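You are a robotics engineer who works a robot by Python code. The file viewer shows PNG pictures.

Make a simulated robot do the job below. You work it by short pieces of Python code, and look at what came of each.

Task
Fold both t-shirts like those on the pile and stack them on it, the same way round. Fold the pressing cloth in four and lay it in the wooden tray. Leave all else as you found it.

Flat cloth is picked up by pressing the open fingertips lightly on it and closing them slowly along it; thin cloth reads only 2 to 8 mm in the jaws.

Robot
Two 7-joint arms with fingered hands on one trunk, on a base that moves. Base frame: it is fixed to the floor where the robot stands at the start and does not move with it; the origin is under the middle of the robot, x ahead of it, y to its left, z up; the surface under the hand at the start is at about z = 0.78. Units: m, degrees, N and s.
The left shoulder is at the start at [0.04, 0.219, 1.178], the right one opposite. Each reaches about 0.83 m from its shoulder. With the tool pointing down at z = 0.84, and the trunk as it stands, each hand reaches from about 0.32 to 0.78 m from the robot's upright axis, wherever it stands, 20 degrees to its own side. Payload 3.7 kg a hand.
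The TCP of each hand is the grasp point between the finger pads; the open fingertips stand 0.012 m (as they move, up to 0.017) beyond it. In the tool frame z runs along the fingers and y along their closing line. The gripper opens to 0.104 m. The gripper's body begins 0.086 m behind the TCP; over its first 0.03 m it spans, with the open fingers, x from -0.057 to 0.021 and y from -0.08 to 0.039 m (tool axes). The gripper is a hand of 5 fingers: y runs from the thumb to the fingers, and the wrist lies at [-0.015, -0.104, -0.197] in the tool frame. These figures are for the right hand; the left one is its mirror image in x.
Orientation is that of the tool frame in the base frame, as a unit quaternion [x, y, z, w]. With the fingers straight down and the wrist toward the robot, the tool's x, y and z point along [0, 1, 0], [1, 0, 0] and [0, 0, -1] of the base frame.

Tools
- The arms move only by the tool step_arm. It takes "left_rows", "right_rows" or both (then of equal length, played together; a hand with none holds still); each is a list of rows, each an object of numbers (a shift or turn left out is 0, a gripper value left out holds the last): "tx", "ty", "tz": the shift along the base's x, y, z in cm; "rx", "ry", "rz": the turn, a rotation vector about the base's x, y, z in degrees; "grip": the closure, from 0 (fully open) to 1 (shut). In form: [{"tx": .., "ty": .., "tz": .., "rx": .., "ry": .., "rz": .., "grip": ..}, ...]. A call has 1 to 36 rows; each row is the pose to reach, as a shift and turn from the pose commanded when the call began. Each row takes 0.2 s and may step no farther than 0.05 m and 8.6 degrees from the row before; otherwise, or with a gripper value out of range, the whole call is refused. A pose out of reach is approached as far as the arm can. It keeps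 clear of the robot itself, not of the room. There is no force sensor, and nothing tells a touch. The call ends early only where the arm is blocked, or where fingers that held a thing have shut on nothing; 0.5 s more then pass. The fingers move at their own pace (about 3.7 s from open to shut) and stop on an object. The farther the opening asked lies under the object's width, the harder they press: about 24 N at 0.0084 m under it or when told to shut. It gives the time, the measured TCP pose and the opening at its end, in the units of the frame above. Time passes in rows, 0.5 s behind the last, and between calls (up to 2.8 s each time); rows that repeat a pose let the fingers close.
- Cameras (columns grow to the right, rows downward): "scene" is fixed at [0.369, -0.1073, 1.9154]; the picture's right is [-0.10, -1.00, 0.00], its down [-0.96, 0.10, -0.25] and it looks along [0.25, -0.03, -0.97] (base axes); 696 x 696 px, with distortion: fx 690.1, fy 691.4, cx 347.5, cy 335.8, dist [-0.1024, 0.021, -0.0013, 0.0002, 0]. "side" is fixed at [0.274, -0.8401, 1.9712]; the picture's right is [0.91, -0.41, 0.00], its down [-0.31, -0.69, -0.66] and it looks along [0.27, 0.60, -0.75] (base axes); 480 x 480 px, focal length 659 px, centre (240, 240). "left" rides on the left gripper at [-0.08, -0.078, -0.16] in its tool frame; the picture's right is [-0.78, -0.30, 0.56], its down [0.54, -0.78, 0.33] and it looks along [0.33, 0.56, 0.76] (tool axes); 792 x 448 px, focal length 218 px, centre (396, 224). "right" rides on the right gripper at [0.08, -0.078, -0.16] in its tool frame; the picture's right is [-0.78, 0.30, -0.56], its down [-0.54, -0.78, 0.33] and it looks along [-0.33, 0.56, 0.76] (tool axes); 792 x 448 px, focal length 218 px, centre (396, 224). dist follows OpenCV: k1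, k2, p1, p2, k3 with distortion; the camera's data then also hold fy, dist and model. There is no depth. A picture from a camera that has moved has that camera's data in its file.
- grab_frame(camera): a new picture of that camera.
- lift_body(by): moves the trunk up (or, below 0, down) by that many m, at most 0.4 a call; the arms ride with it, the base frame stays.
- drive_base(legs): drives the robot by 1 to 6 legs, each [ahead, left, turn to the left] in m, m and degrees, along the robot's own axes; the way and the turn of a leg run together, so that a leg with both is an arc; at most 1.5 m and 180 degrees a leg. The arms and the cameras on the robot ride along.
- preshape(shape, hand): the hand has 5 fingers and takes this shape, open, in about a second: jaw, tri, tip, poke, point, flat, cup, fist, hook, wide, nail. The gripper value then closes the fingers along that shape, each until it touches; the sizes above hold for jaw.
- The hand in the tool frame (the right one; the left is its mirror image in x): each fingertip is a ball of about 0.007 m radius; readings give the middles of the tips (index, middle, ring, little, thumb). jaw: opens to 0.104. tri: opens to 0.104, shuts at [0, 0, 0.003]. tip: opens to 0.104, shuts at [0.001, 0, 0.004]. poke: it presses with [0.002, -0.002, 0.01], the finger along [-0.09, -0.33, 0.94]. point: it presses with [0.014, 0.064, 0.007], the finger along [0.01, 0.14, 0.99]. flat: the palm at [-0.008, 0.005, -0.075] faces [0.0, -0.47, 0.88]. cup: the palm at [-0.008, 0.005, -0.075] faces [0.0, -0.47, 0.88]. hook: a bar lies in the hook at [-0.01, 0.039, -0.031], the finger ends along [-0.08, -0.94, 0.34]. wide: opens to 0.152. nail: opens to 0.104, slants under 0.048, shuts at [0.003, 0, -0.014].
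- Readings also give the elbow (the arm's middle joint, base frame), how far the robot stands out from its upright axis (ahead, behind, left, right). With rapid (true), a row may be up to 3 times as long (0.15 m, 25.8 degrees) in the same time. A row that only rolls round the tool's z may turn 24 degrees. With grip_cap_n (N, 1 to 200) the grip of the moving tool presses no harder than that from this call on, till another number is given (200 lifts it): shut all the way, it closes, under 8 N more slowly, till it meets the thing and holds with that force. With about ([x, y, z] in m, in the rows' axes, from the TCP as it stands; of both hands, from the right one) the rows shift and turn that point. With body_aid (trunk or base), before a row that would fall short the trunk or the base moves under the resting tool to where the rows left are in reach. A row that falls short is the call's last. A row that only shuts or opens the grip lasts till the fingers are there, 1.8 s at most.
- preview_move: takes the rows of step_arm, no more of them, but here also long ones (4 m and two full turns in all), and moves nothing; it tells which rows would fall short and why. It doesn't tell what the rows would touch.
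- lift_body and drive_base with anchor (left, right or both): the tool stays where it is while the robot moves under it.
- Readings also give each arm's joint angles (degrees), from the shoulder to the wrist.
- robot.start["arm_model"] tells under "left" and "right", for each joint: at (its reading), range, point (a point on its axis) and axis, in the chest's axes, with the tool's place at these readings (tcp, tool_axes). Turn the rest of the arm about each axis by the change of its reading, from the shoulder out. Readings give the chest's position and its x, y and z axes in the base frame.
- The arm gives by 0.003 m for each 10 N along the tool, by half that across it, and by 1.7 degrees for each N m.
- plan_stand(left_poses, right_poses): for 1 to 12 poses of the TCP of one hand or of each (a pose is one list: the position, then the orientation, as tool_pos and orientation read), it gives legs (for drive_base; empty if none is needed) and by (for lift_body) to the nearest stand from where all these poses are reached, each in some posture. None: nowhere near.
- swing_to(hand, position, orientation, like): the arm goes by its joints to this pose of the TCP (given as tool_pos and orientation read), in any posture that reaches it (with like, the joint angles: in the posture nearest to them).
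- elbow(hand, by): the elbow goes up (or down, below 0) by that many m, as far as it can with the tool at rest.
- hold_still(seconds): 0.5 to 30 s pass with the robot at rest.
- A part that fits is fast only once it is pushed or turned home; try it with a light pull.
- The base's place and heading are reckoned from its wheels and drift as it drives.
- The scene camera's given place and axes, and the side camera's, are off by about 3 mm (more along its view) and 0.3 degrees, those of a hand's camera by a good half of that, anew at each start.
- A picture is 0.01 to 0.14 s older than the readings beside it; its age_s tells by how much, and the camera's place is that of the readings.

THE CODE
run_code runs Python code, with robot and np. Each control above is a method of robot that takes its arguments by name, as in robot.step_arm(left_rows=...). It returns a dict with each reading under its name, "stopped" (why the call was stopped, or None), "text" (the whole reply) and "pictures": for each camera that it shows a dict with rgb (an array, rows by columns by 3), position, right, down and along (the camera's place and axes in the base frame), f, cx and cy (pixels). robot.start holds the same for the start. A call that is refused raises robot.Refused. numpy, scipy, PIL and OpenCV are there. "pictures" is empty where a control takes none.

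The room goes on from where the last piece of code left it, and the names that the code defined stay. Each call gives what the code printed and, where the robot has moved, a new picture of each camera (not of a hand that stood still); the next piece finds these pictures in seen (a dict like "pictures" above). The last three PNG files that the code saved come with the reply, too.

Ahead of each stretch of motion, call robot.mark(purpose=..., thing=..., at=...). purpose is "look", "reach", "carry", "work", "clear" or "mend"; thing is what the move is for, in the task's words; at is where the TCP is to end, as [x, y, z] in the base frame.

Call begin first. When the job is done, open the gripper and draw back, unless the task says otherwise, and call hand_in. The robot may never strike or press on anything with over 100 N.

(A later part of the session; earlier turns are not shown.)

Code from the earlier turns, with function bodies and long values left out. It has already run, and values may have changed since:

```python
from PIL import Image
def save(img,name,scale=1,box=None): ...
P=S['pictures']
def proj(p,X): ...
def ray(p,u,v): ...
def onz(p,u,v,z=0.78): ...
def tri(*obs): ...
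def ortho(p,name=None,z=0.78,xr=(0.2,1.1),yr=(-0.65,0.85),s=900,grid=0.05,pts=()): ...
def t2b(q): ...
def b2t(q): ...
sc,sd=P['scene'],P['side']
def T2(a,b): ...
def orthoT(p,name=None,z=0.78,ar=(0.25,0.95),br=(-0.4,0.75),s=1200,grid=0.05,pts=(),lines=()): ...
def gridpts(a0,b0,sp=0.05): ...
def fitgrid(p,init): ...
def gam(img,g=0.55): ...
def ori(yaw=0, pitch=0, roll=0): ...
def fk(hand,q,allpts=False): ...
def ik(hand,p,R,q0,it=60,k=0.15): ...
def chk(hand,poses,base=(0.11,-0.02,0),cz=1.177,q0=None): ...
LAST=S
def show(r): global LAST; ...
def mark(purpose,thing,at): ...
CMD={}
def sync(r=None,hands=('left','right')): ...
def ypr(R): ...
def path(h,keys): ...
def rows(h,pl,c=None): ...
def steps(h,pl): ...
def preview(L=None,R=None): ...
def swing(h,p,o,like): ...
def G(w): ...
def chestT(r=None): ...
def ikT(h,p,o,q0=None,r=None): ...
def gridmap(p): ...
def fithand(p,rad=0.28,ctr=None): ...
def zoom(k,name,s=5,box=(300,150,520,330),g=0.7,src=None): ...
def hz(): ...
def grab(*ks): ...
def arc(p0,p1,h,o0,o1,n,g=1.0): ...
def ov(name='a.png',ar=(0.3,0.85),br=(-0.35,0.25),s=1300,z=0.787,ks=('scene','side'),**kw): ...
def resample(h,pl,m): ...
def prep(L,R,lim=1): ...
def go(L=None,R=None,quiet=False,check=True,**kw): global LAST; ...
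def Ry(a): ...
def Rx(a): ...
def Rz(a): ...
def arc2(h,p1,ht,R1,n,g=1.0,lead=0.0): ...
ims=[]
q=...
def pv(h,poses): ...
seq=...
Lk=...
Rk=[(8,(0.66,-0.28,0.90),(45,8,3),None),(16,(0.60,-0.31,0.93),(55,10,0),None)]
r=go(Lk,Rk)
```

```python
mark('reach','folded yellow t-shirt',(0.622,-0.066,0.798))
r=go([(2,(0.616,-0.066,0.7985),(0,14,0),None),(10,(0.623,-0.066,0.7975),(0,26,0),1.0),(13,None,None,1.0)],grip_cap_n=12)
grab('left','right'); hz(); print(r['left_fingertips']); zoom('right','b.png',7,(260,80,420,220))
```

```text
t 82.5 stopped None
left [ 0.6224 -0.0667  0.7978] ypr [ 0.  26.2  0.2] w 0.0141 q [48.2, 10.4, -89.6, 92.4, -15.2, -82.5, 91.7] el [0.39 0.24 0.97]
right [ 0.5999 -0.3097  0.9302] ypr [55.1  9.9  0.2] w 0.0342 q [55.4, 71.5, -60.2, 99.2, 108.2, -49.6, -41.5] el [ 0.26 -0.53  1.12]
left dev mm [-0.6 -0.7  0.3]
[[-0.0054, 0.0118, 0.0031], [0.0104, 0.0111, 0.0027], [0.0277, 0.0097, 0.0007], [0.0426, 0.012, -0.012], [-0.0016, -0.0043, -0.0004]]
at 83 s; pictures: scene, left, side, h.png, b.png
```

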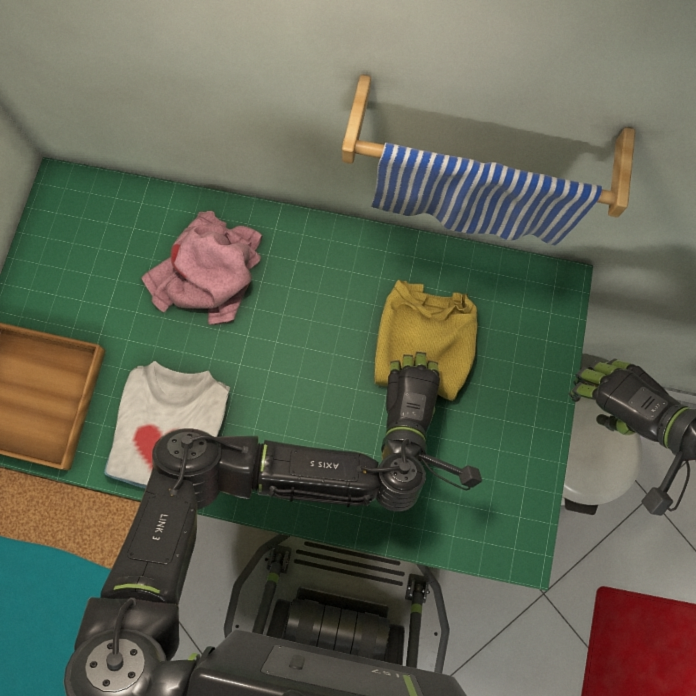

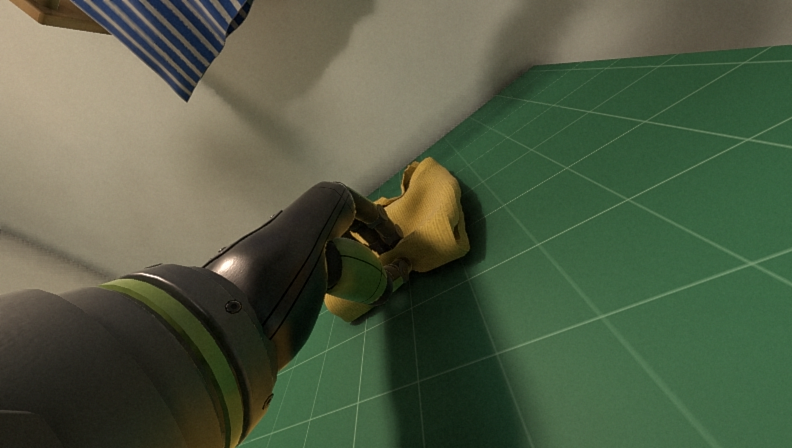

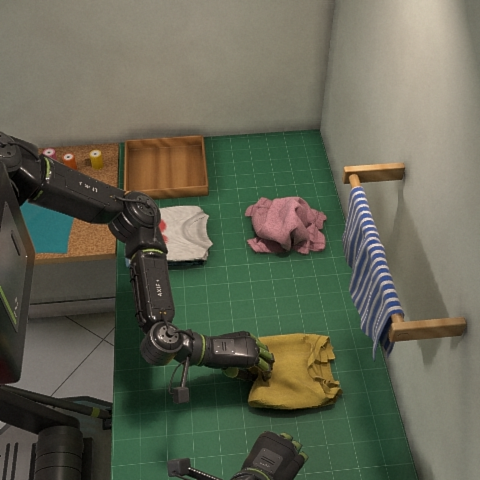

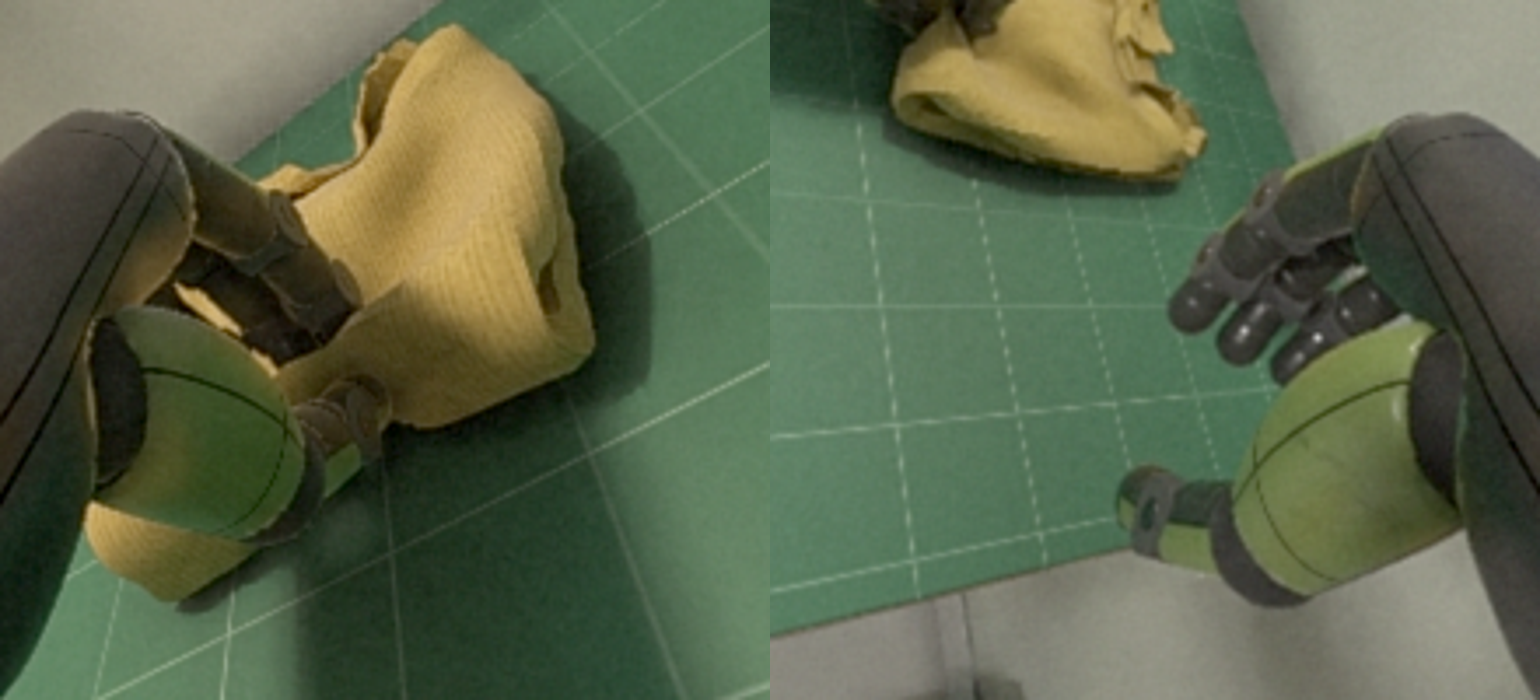

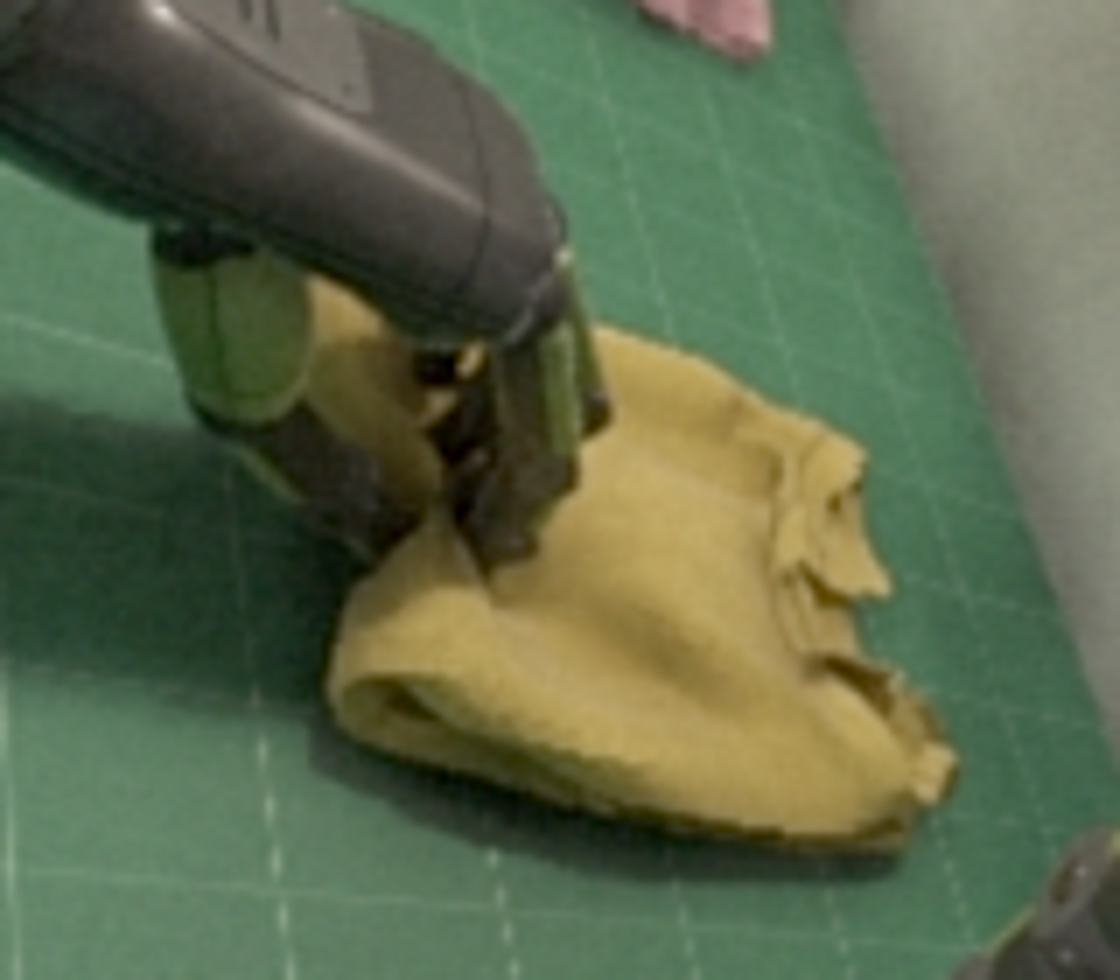

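```python
mark('carry','folded yellow t-shirt to the pile',(0.378,0.325,0.84))
r=go([(5,(0.630,-0.066,0.86),(0,22,0),None),(11,(0.635,-0.055,0.97),(-3,8,0),None),(17,(0.61,0.02,1.035),(-25,-3,0),None)])
grab('left','right'); print(r['left_fingertips']); zoom('right','b.png',4,(150,0,450,220))
```

```text
t 86.4 stopped None
left [0.6094 0.0195 1.0351] ypr [-25.   -3.1  -0.2] w 0.0069 q [70.5, 23.8, -53.6, 107.2, 53.8, -97.0, 41.2] el [0.44 0.31 1.09]
right [ 0.6001 -0.3099  0.93  ] ypr [55.1  9.9  0.2] w 0.0342 q [55.5, 71.7, -60.1, 99.2, 108.3, -49.6, -41.5] el [ 0.26 -0.53  1.12]
left dev mm [-0.6 -0.5  0.1]
[[-0.0064, 0.0111, 0.0034], [0.0107, 0.0086, 0.0027], [0.0279, 0.0064, 0.0002], [0.0438, 0.008, -0.0118], [-0.0017, -0.0042, 0.0014]]
at 87 s; pictures: scene, left, side, b.png
```

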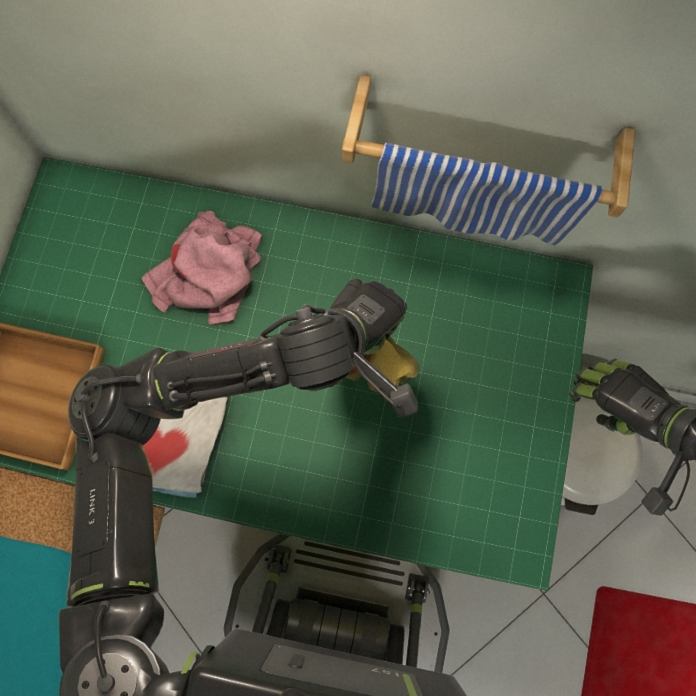

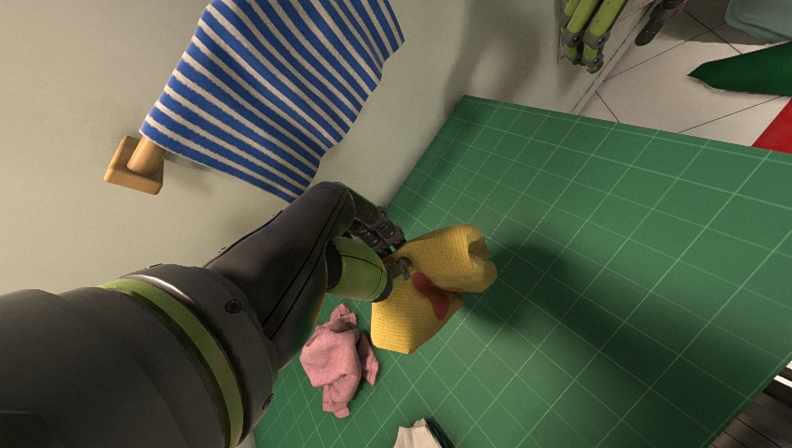

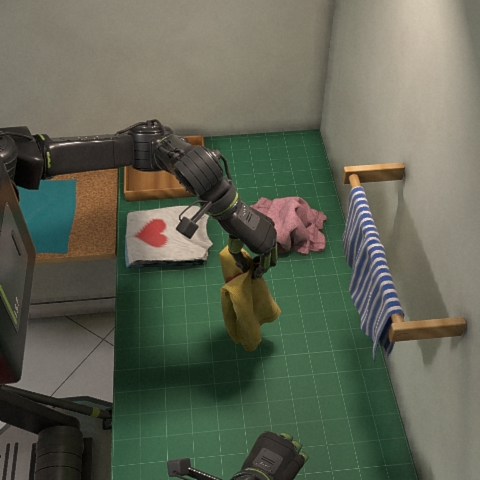

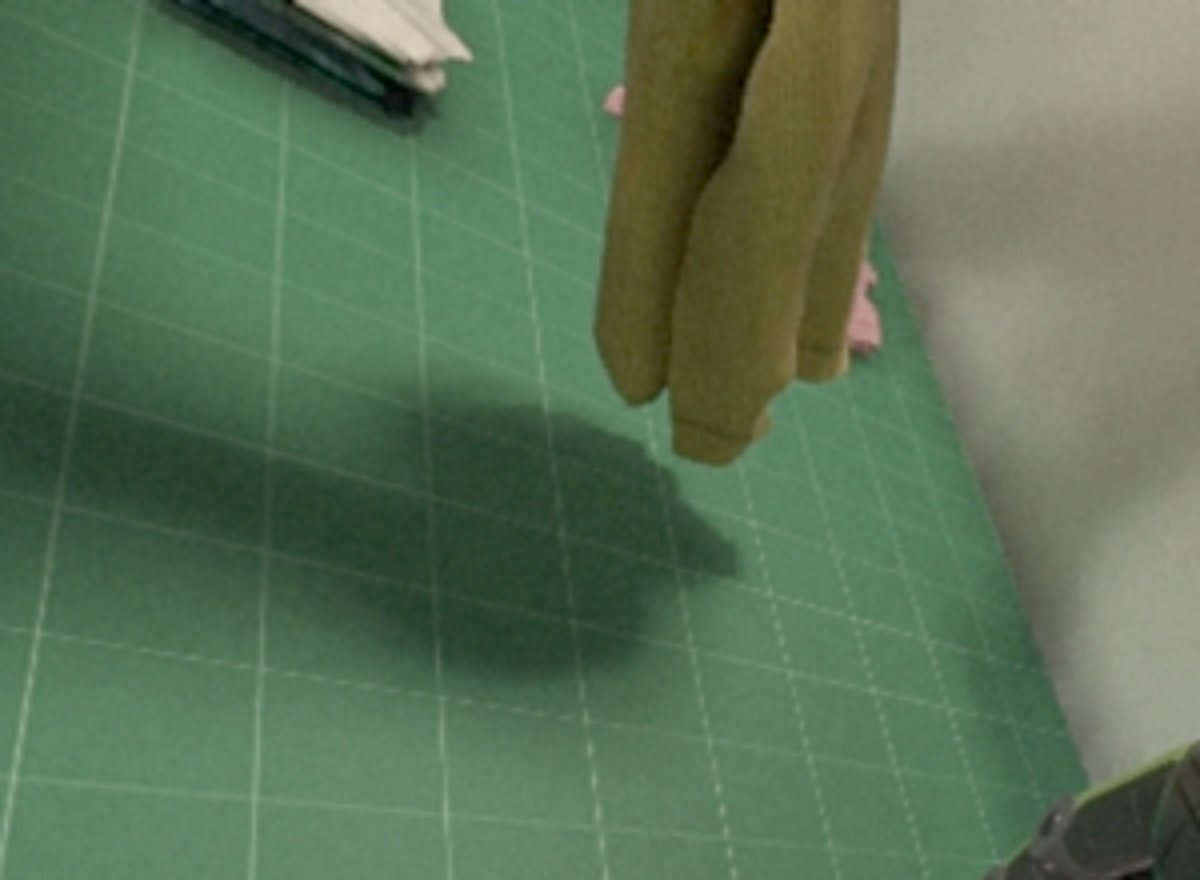

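```python
zoom('side','a.png',8,(195,230,305,360)); zoom('left','b.png',7,(350,200,520,370))
print(b2t(tri((seen['side'],251,351),(seen['right'],150+715/4,465/4))[0]))
```

```text
[ 0.61255342 -0.04919219  0.8705    ]
at 87 s; pictures: a.png, b.png
```

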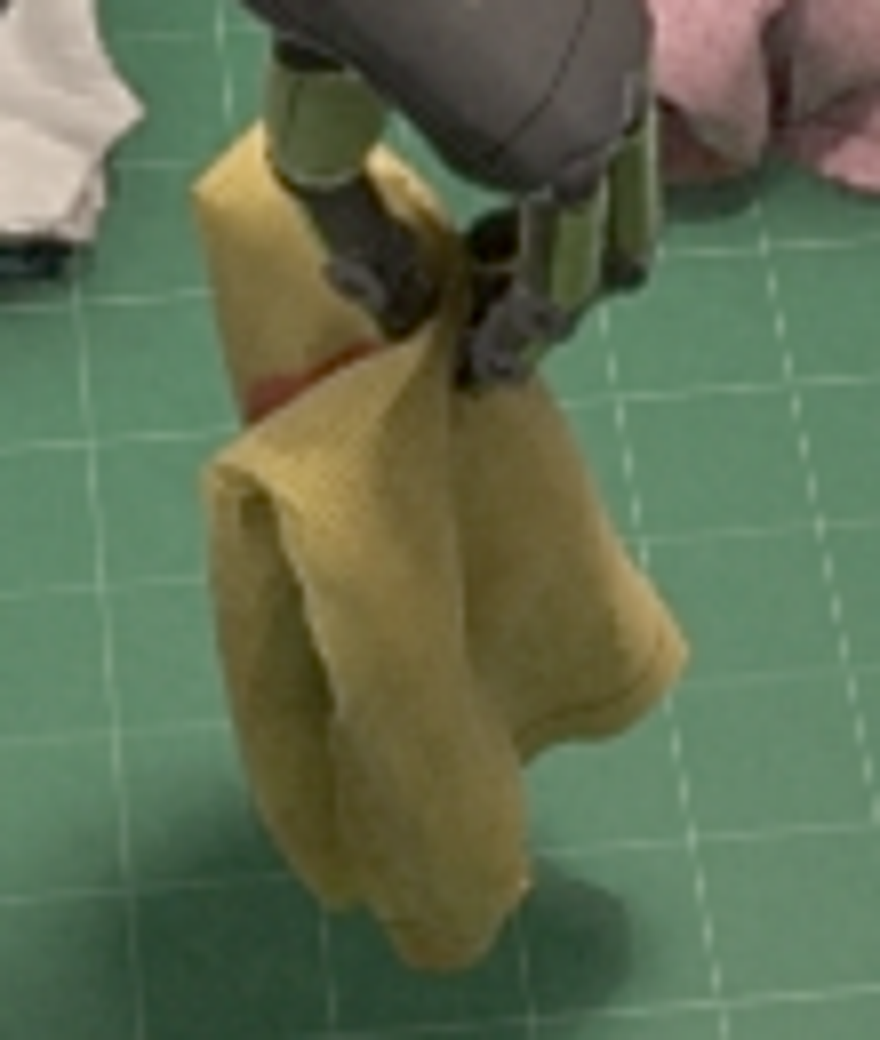

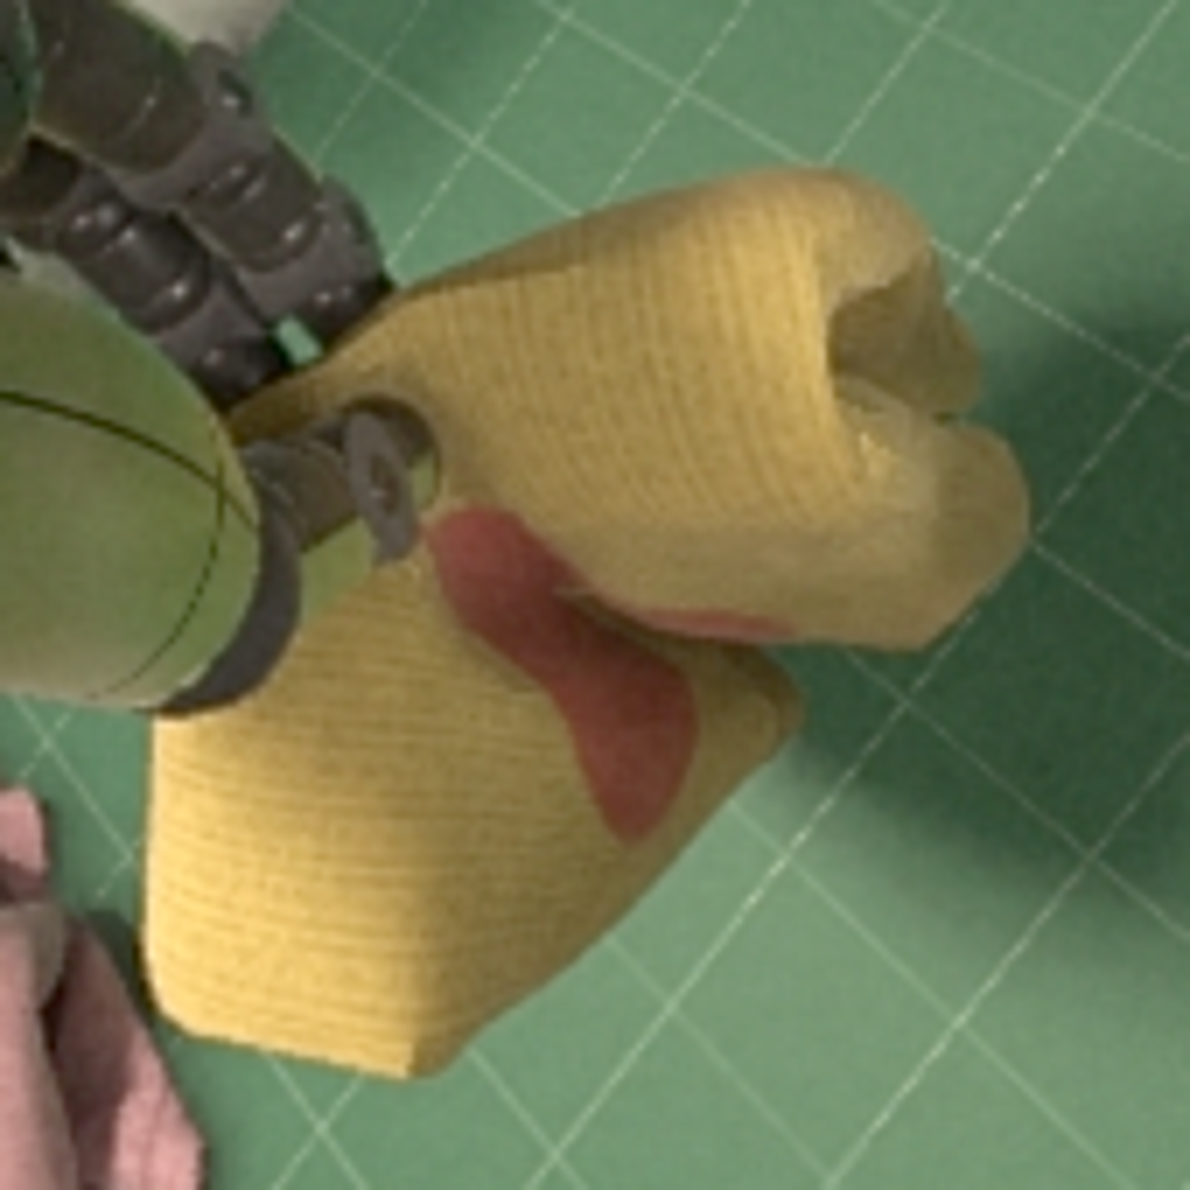

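```python
mark('carry','folded yellow t-shirt to the pile',(0.38,0.326,0.843))
Lk=[(8,(0.585,0.14,1.045),(-75,-15,0),None),(16,(0.575,0.26,1.04),(-130,-30,0),None),(24,(0.595,0.326,1.015),(-180,-38,0),None)]
r=go(Lk)
grab('left','right'); print(r['left_fingertips']); zoom('side','a.png',6,(110,110,330,290))
```

```text
t 92.6 stopped None
left [0.5949 0.3267 1.0149] ypr [179.7 -37.9  -0.3] w 0.0069 q [84.7, 63.3, -72.3, 102.4, 89.6, -102.5, -141.4] el [0.32 0.47 1.17]
right [ 0.6    -0.3089  0.9303] ypr [55.1  9.9  0.2] w 0.0342 q [55.5, 71.6, -60.1, 99.1, 108.4, -49.7, -41.6] el [ 0.26 -0.53  1.12]
left dev mm [-0.1  0.7 -0.1]
[[-0.0064, 0.0111, 0.0034], [0.0107, 0.0086, 0.0027], [0.0279, 0.0064, 0.0002], [0.0438, 0.008, -0.0118], [-0.0017, -0.0042, 0.0014]]
at 93 s; pictures: scene, left, side, a.png
```

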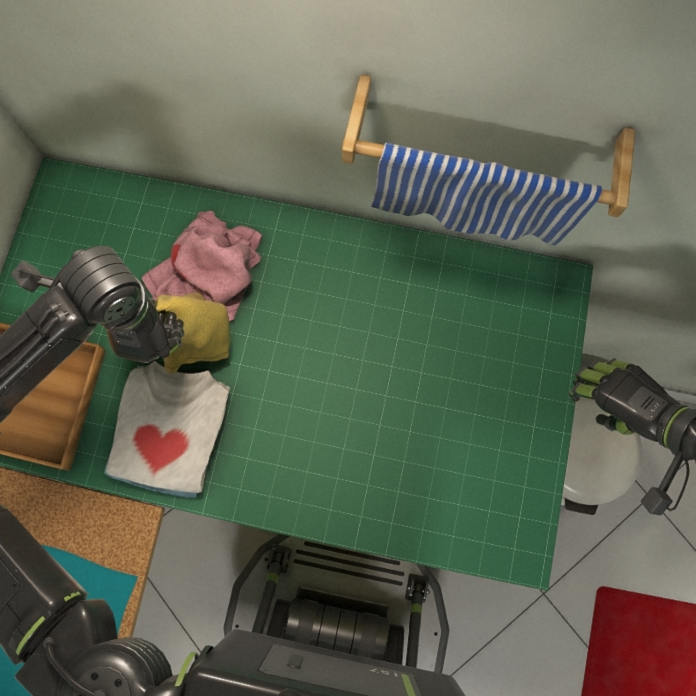

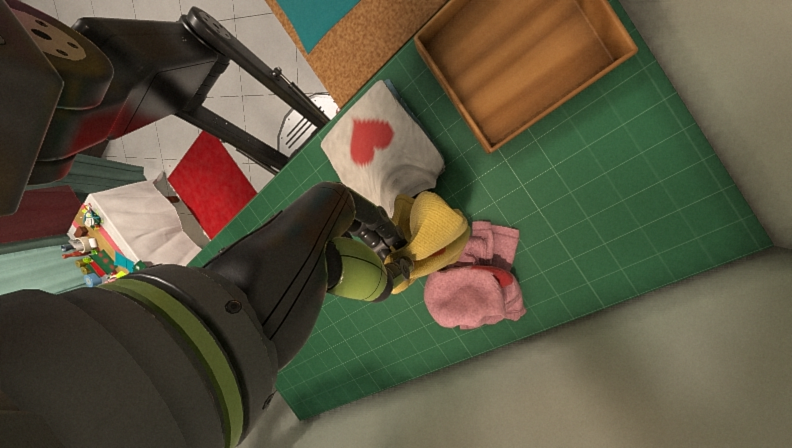

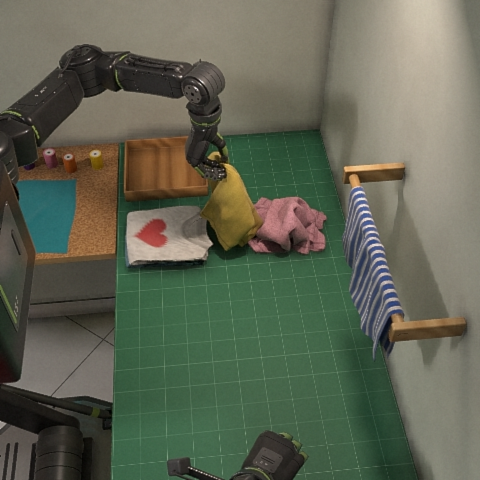

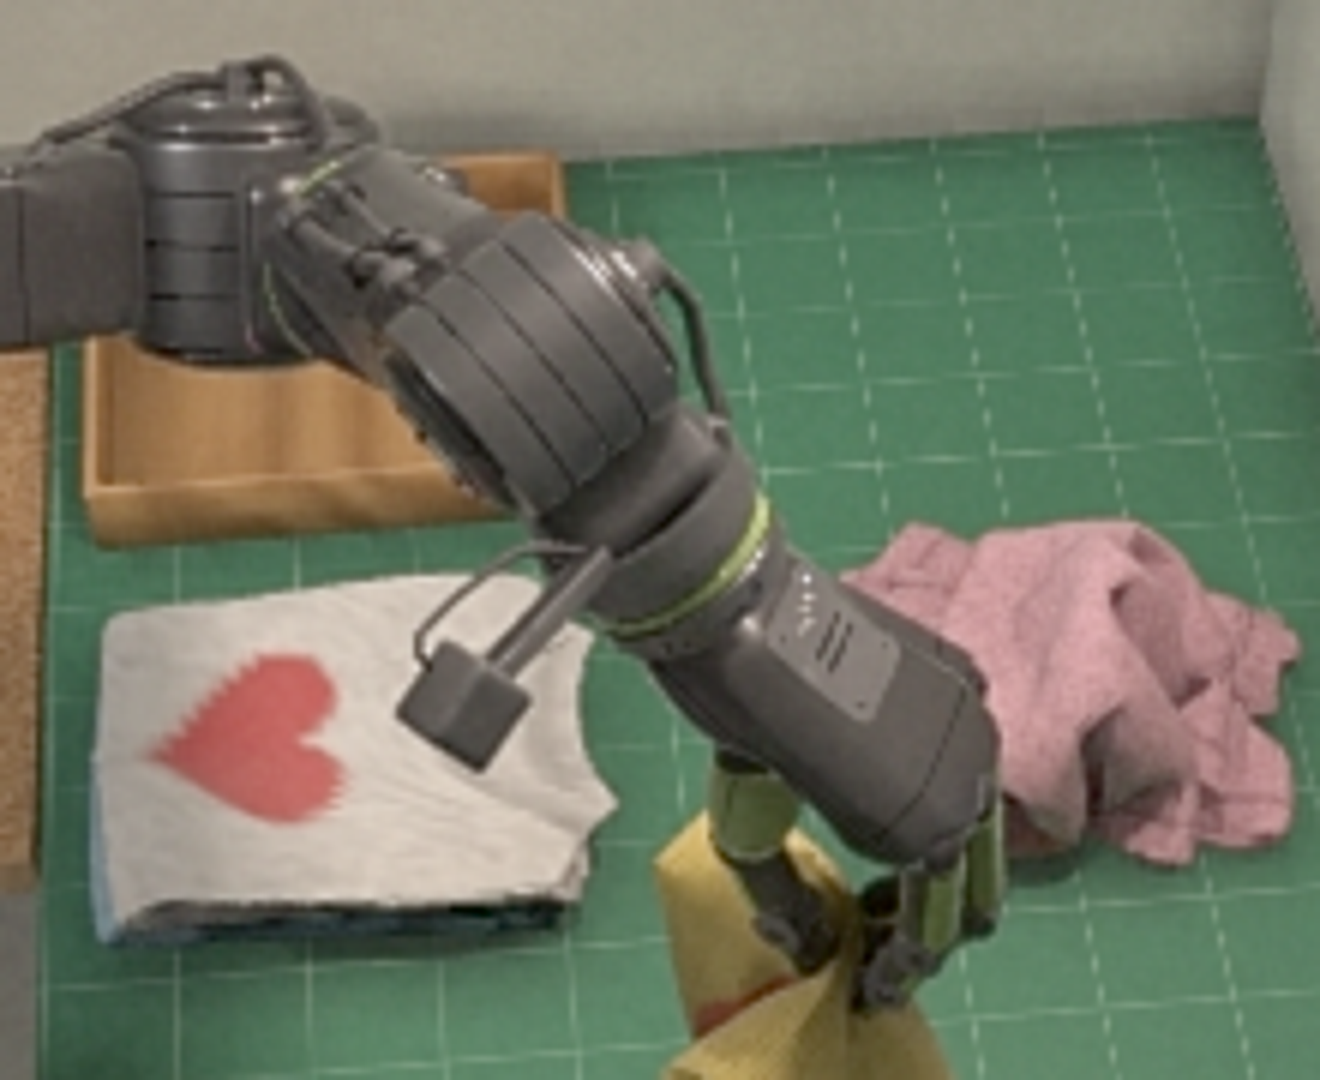

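```python
zoom('side','a.png',7,(170,130,300,275)); zoom('scene','b.png',7,(110,260,270,410)); zoom('left','c.png',6,(340,150,540,340))
print(fithand(seen['left'],ctr=(0.6,0.5),rad=0.25))
```

```text
(array([-0.0025, -0.0052, -0.0051,  0.7781,  0.005 , -0.0069]), -4.06)
at 93 s; pictures: a.png, b.png, c.png
```

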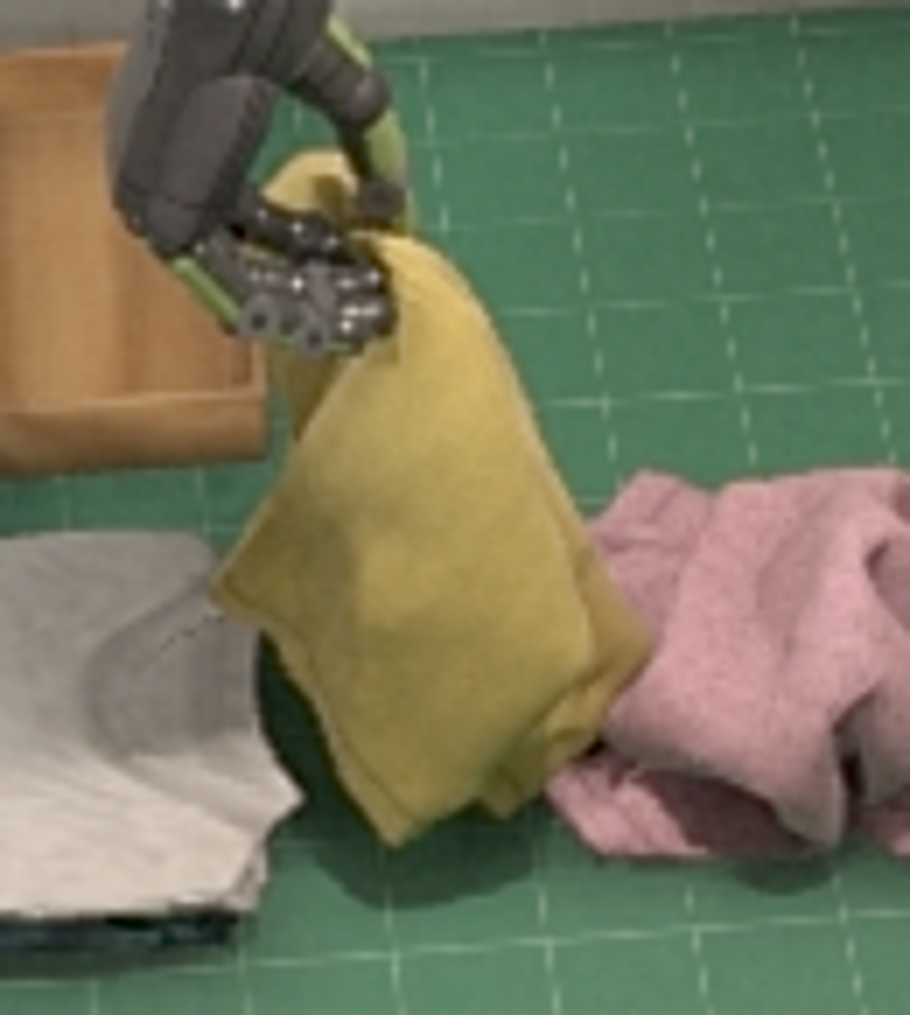

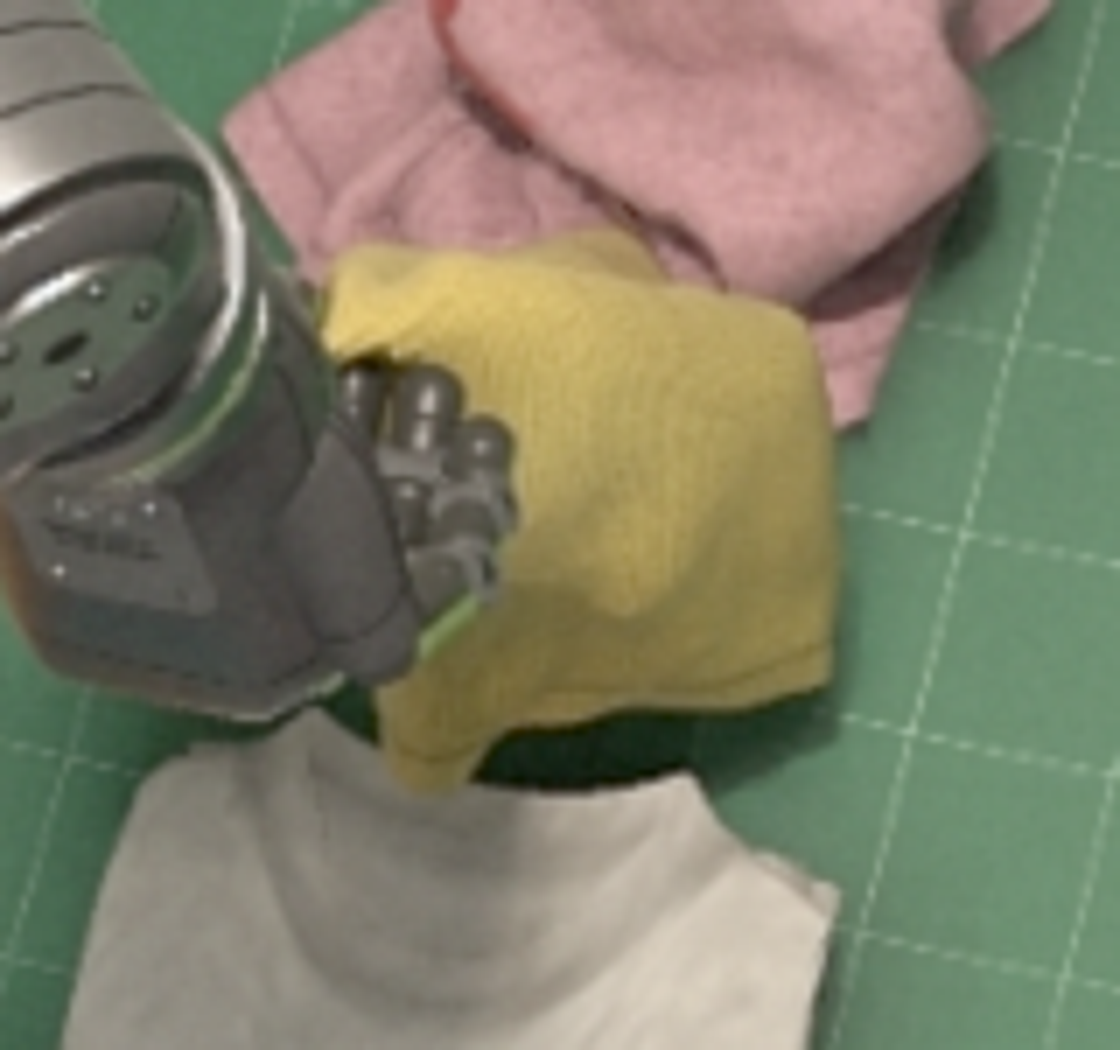

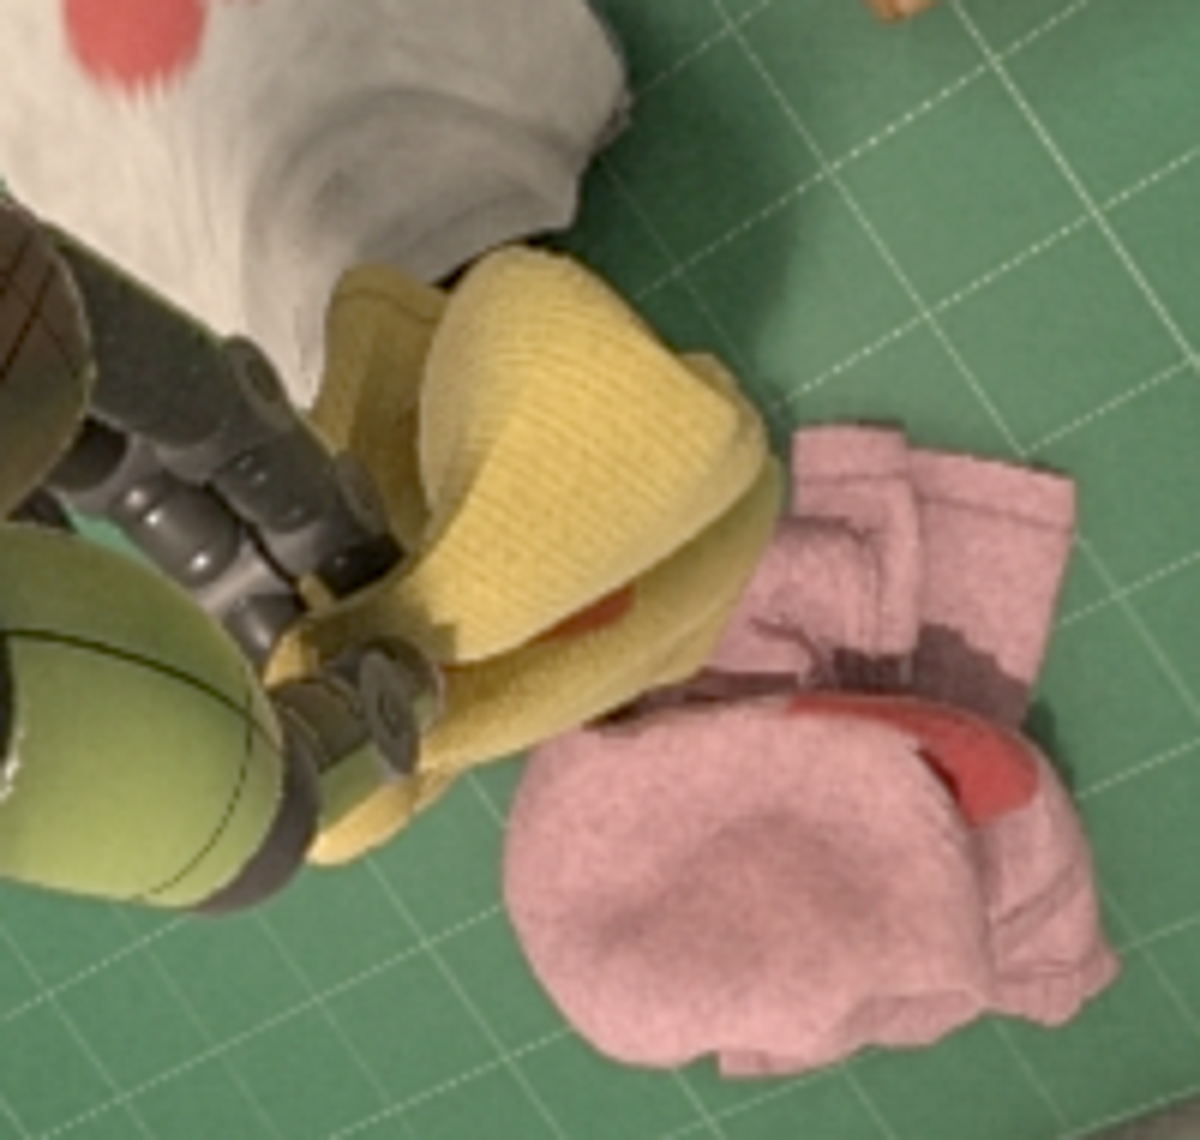

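```python
mark('carry','folded yellow t-shirt onto the pile',(0.382,0.324,0.842))
Lk=[(4,(0.600,0.325,0.975),(-180,-40,0),None),(8,(0.565,0.324,0.94),None,None),(12,(0.52,0.324,0.905),None,None),(16,(0.47,0.324,0.872),None,None),(20,(0.425,0.324,0.852),None,None),(25,(0.382,0.324,0.842),(-180,-42,0),None)]
r=go(Lk)
grab(); zoom('side','a.png',7,(100,150,260,290)); ov('b.png',ar=(0.3,0.7),br=(0.15,0.5),s=1400,z=0.83,ks=('scene','side','left'))
```

```text
t 98.7 stopped None
left [0.3822 0.3243 0.8421] ypr [ 1.798e+02 -4.170e+01 -1.000e-01] w 0.0069 q [55.1, 94.0, -89.9, 143.0, 58.1, -65.4, -123.7] el [0.16 0.52 1.18]
right [ 0.5999 -0.3086  0.9306] ypr [55.1 10.   0.1] w 0.0342 q [55.6, 71.5, -60.1, 99.0, 108.4, -49.8, -41.6] el [ 0.26 -0.53  1.12]
left dev mm [0.2 0.3 0.1]
at 99 s; pictures: scene, left, side, a.png, b.png
```

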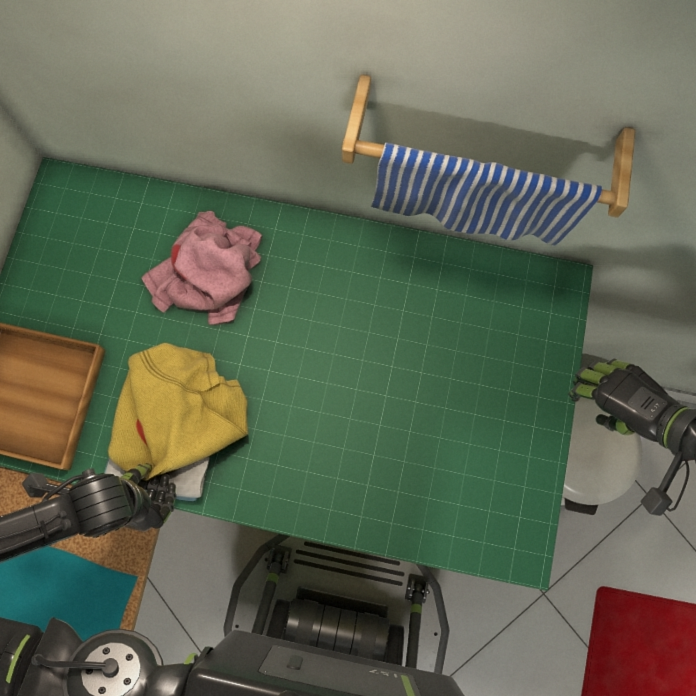

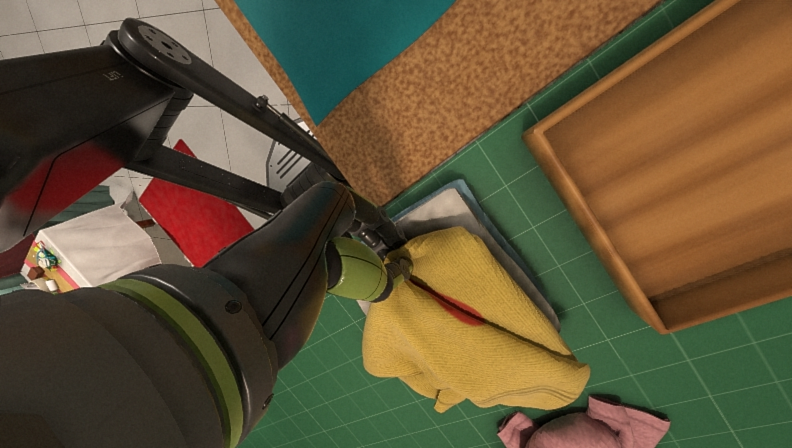

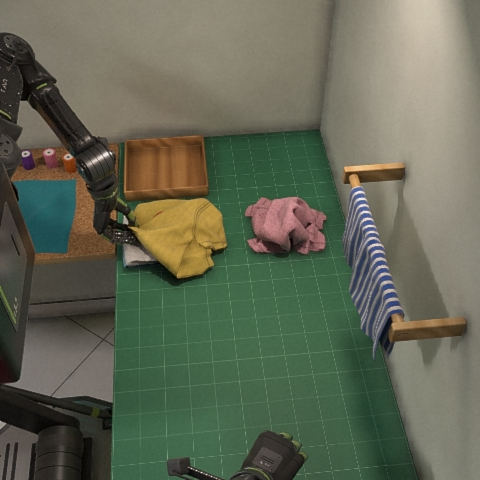

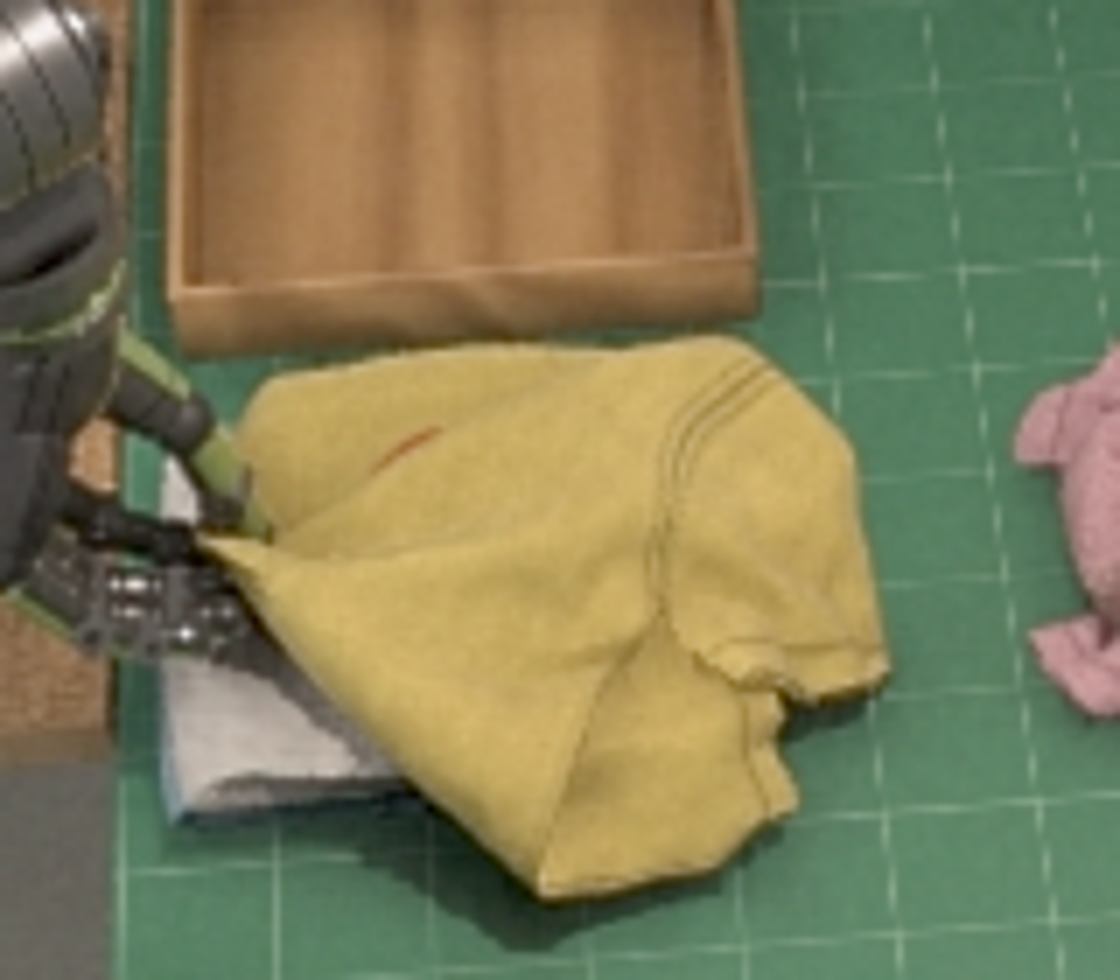

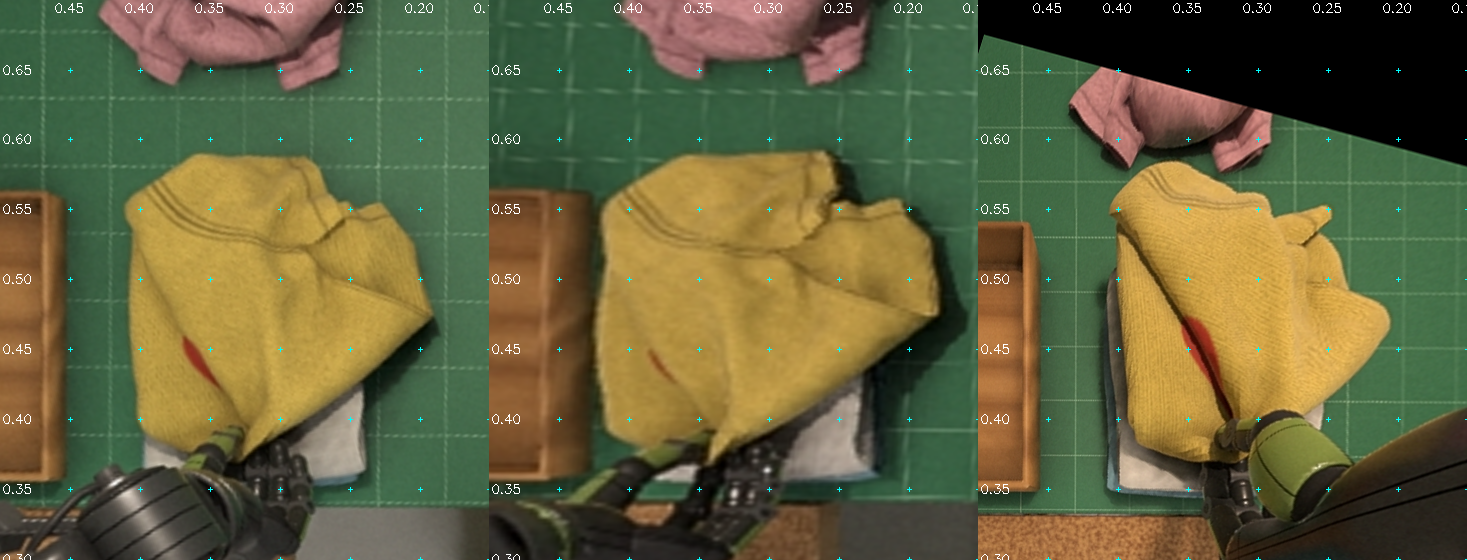

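```python
mark('mend','yellow t-shirt, back onto the table',(0.47,-0.08,0.812))
Lk=[(5,(0.395,0.28,0.862),(-168,-38,0),None),(12,(0.44,0.12,0.85),(-140,-30,0),None),(20,(0.47,-0.08,0.812),(-120,-20,0),None)]
r=go(Lk)
grab(); ov('b.png',ar=(0.3,0.8),br=(-0.25,0.35),s=1300,z=0.80)
```

```text
t 103.4 stopped None
left [ 0.4698 -0.0806  0.812 ] ypr [-1.201e+02 -2.000e+01  1.000e-01] w 0.0069 q [59.6, 8.7, -81.4, 93.2, 70.7, -81.2, -39.4] el [0.43 0.23 1.02]
right [ 0.6    -0.3094  0.9303] ypr [55.1  9.9  0.2] w 0.0342 q [55.5, 71.6, -60.2, 99.3, 108.1, -49.6, -41.4] el [ 0.26 -0.53  1.12]
left dev mm [-0.2 -0.6 -0. ]
at 104 s; pictures: scene, left, side, b.png
```

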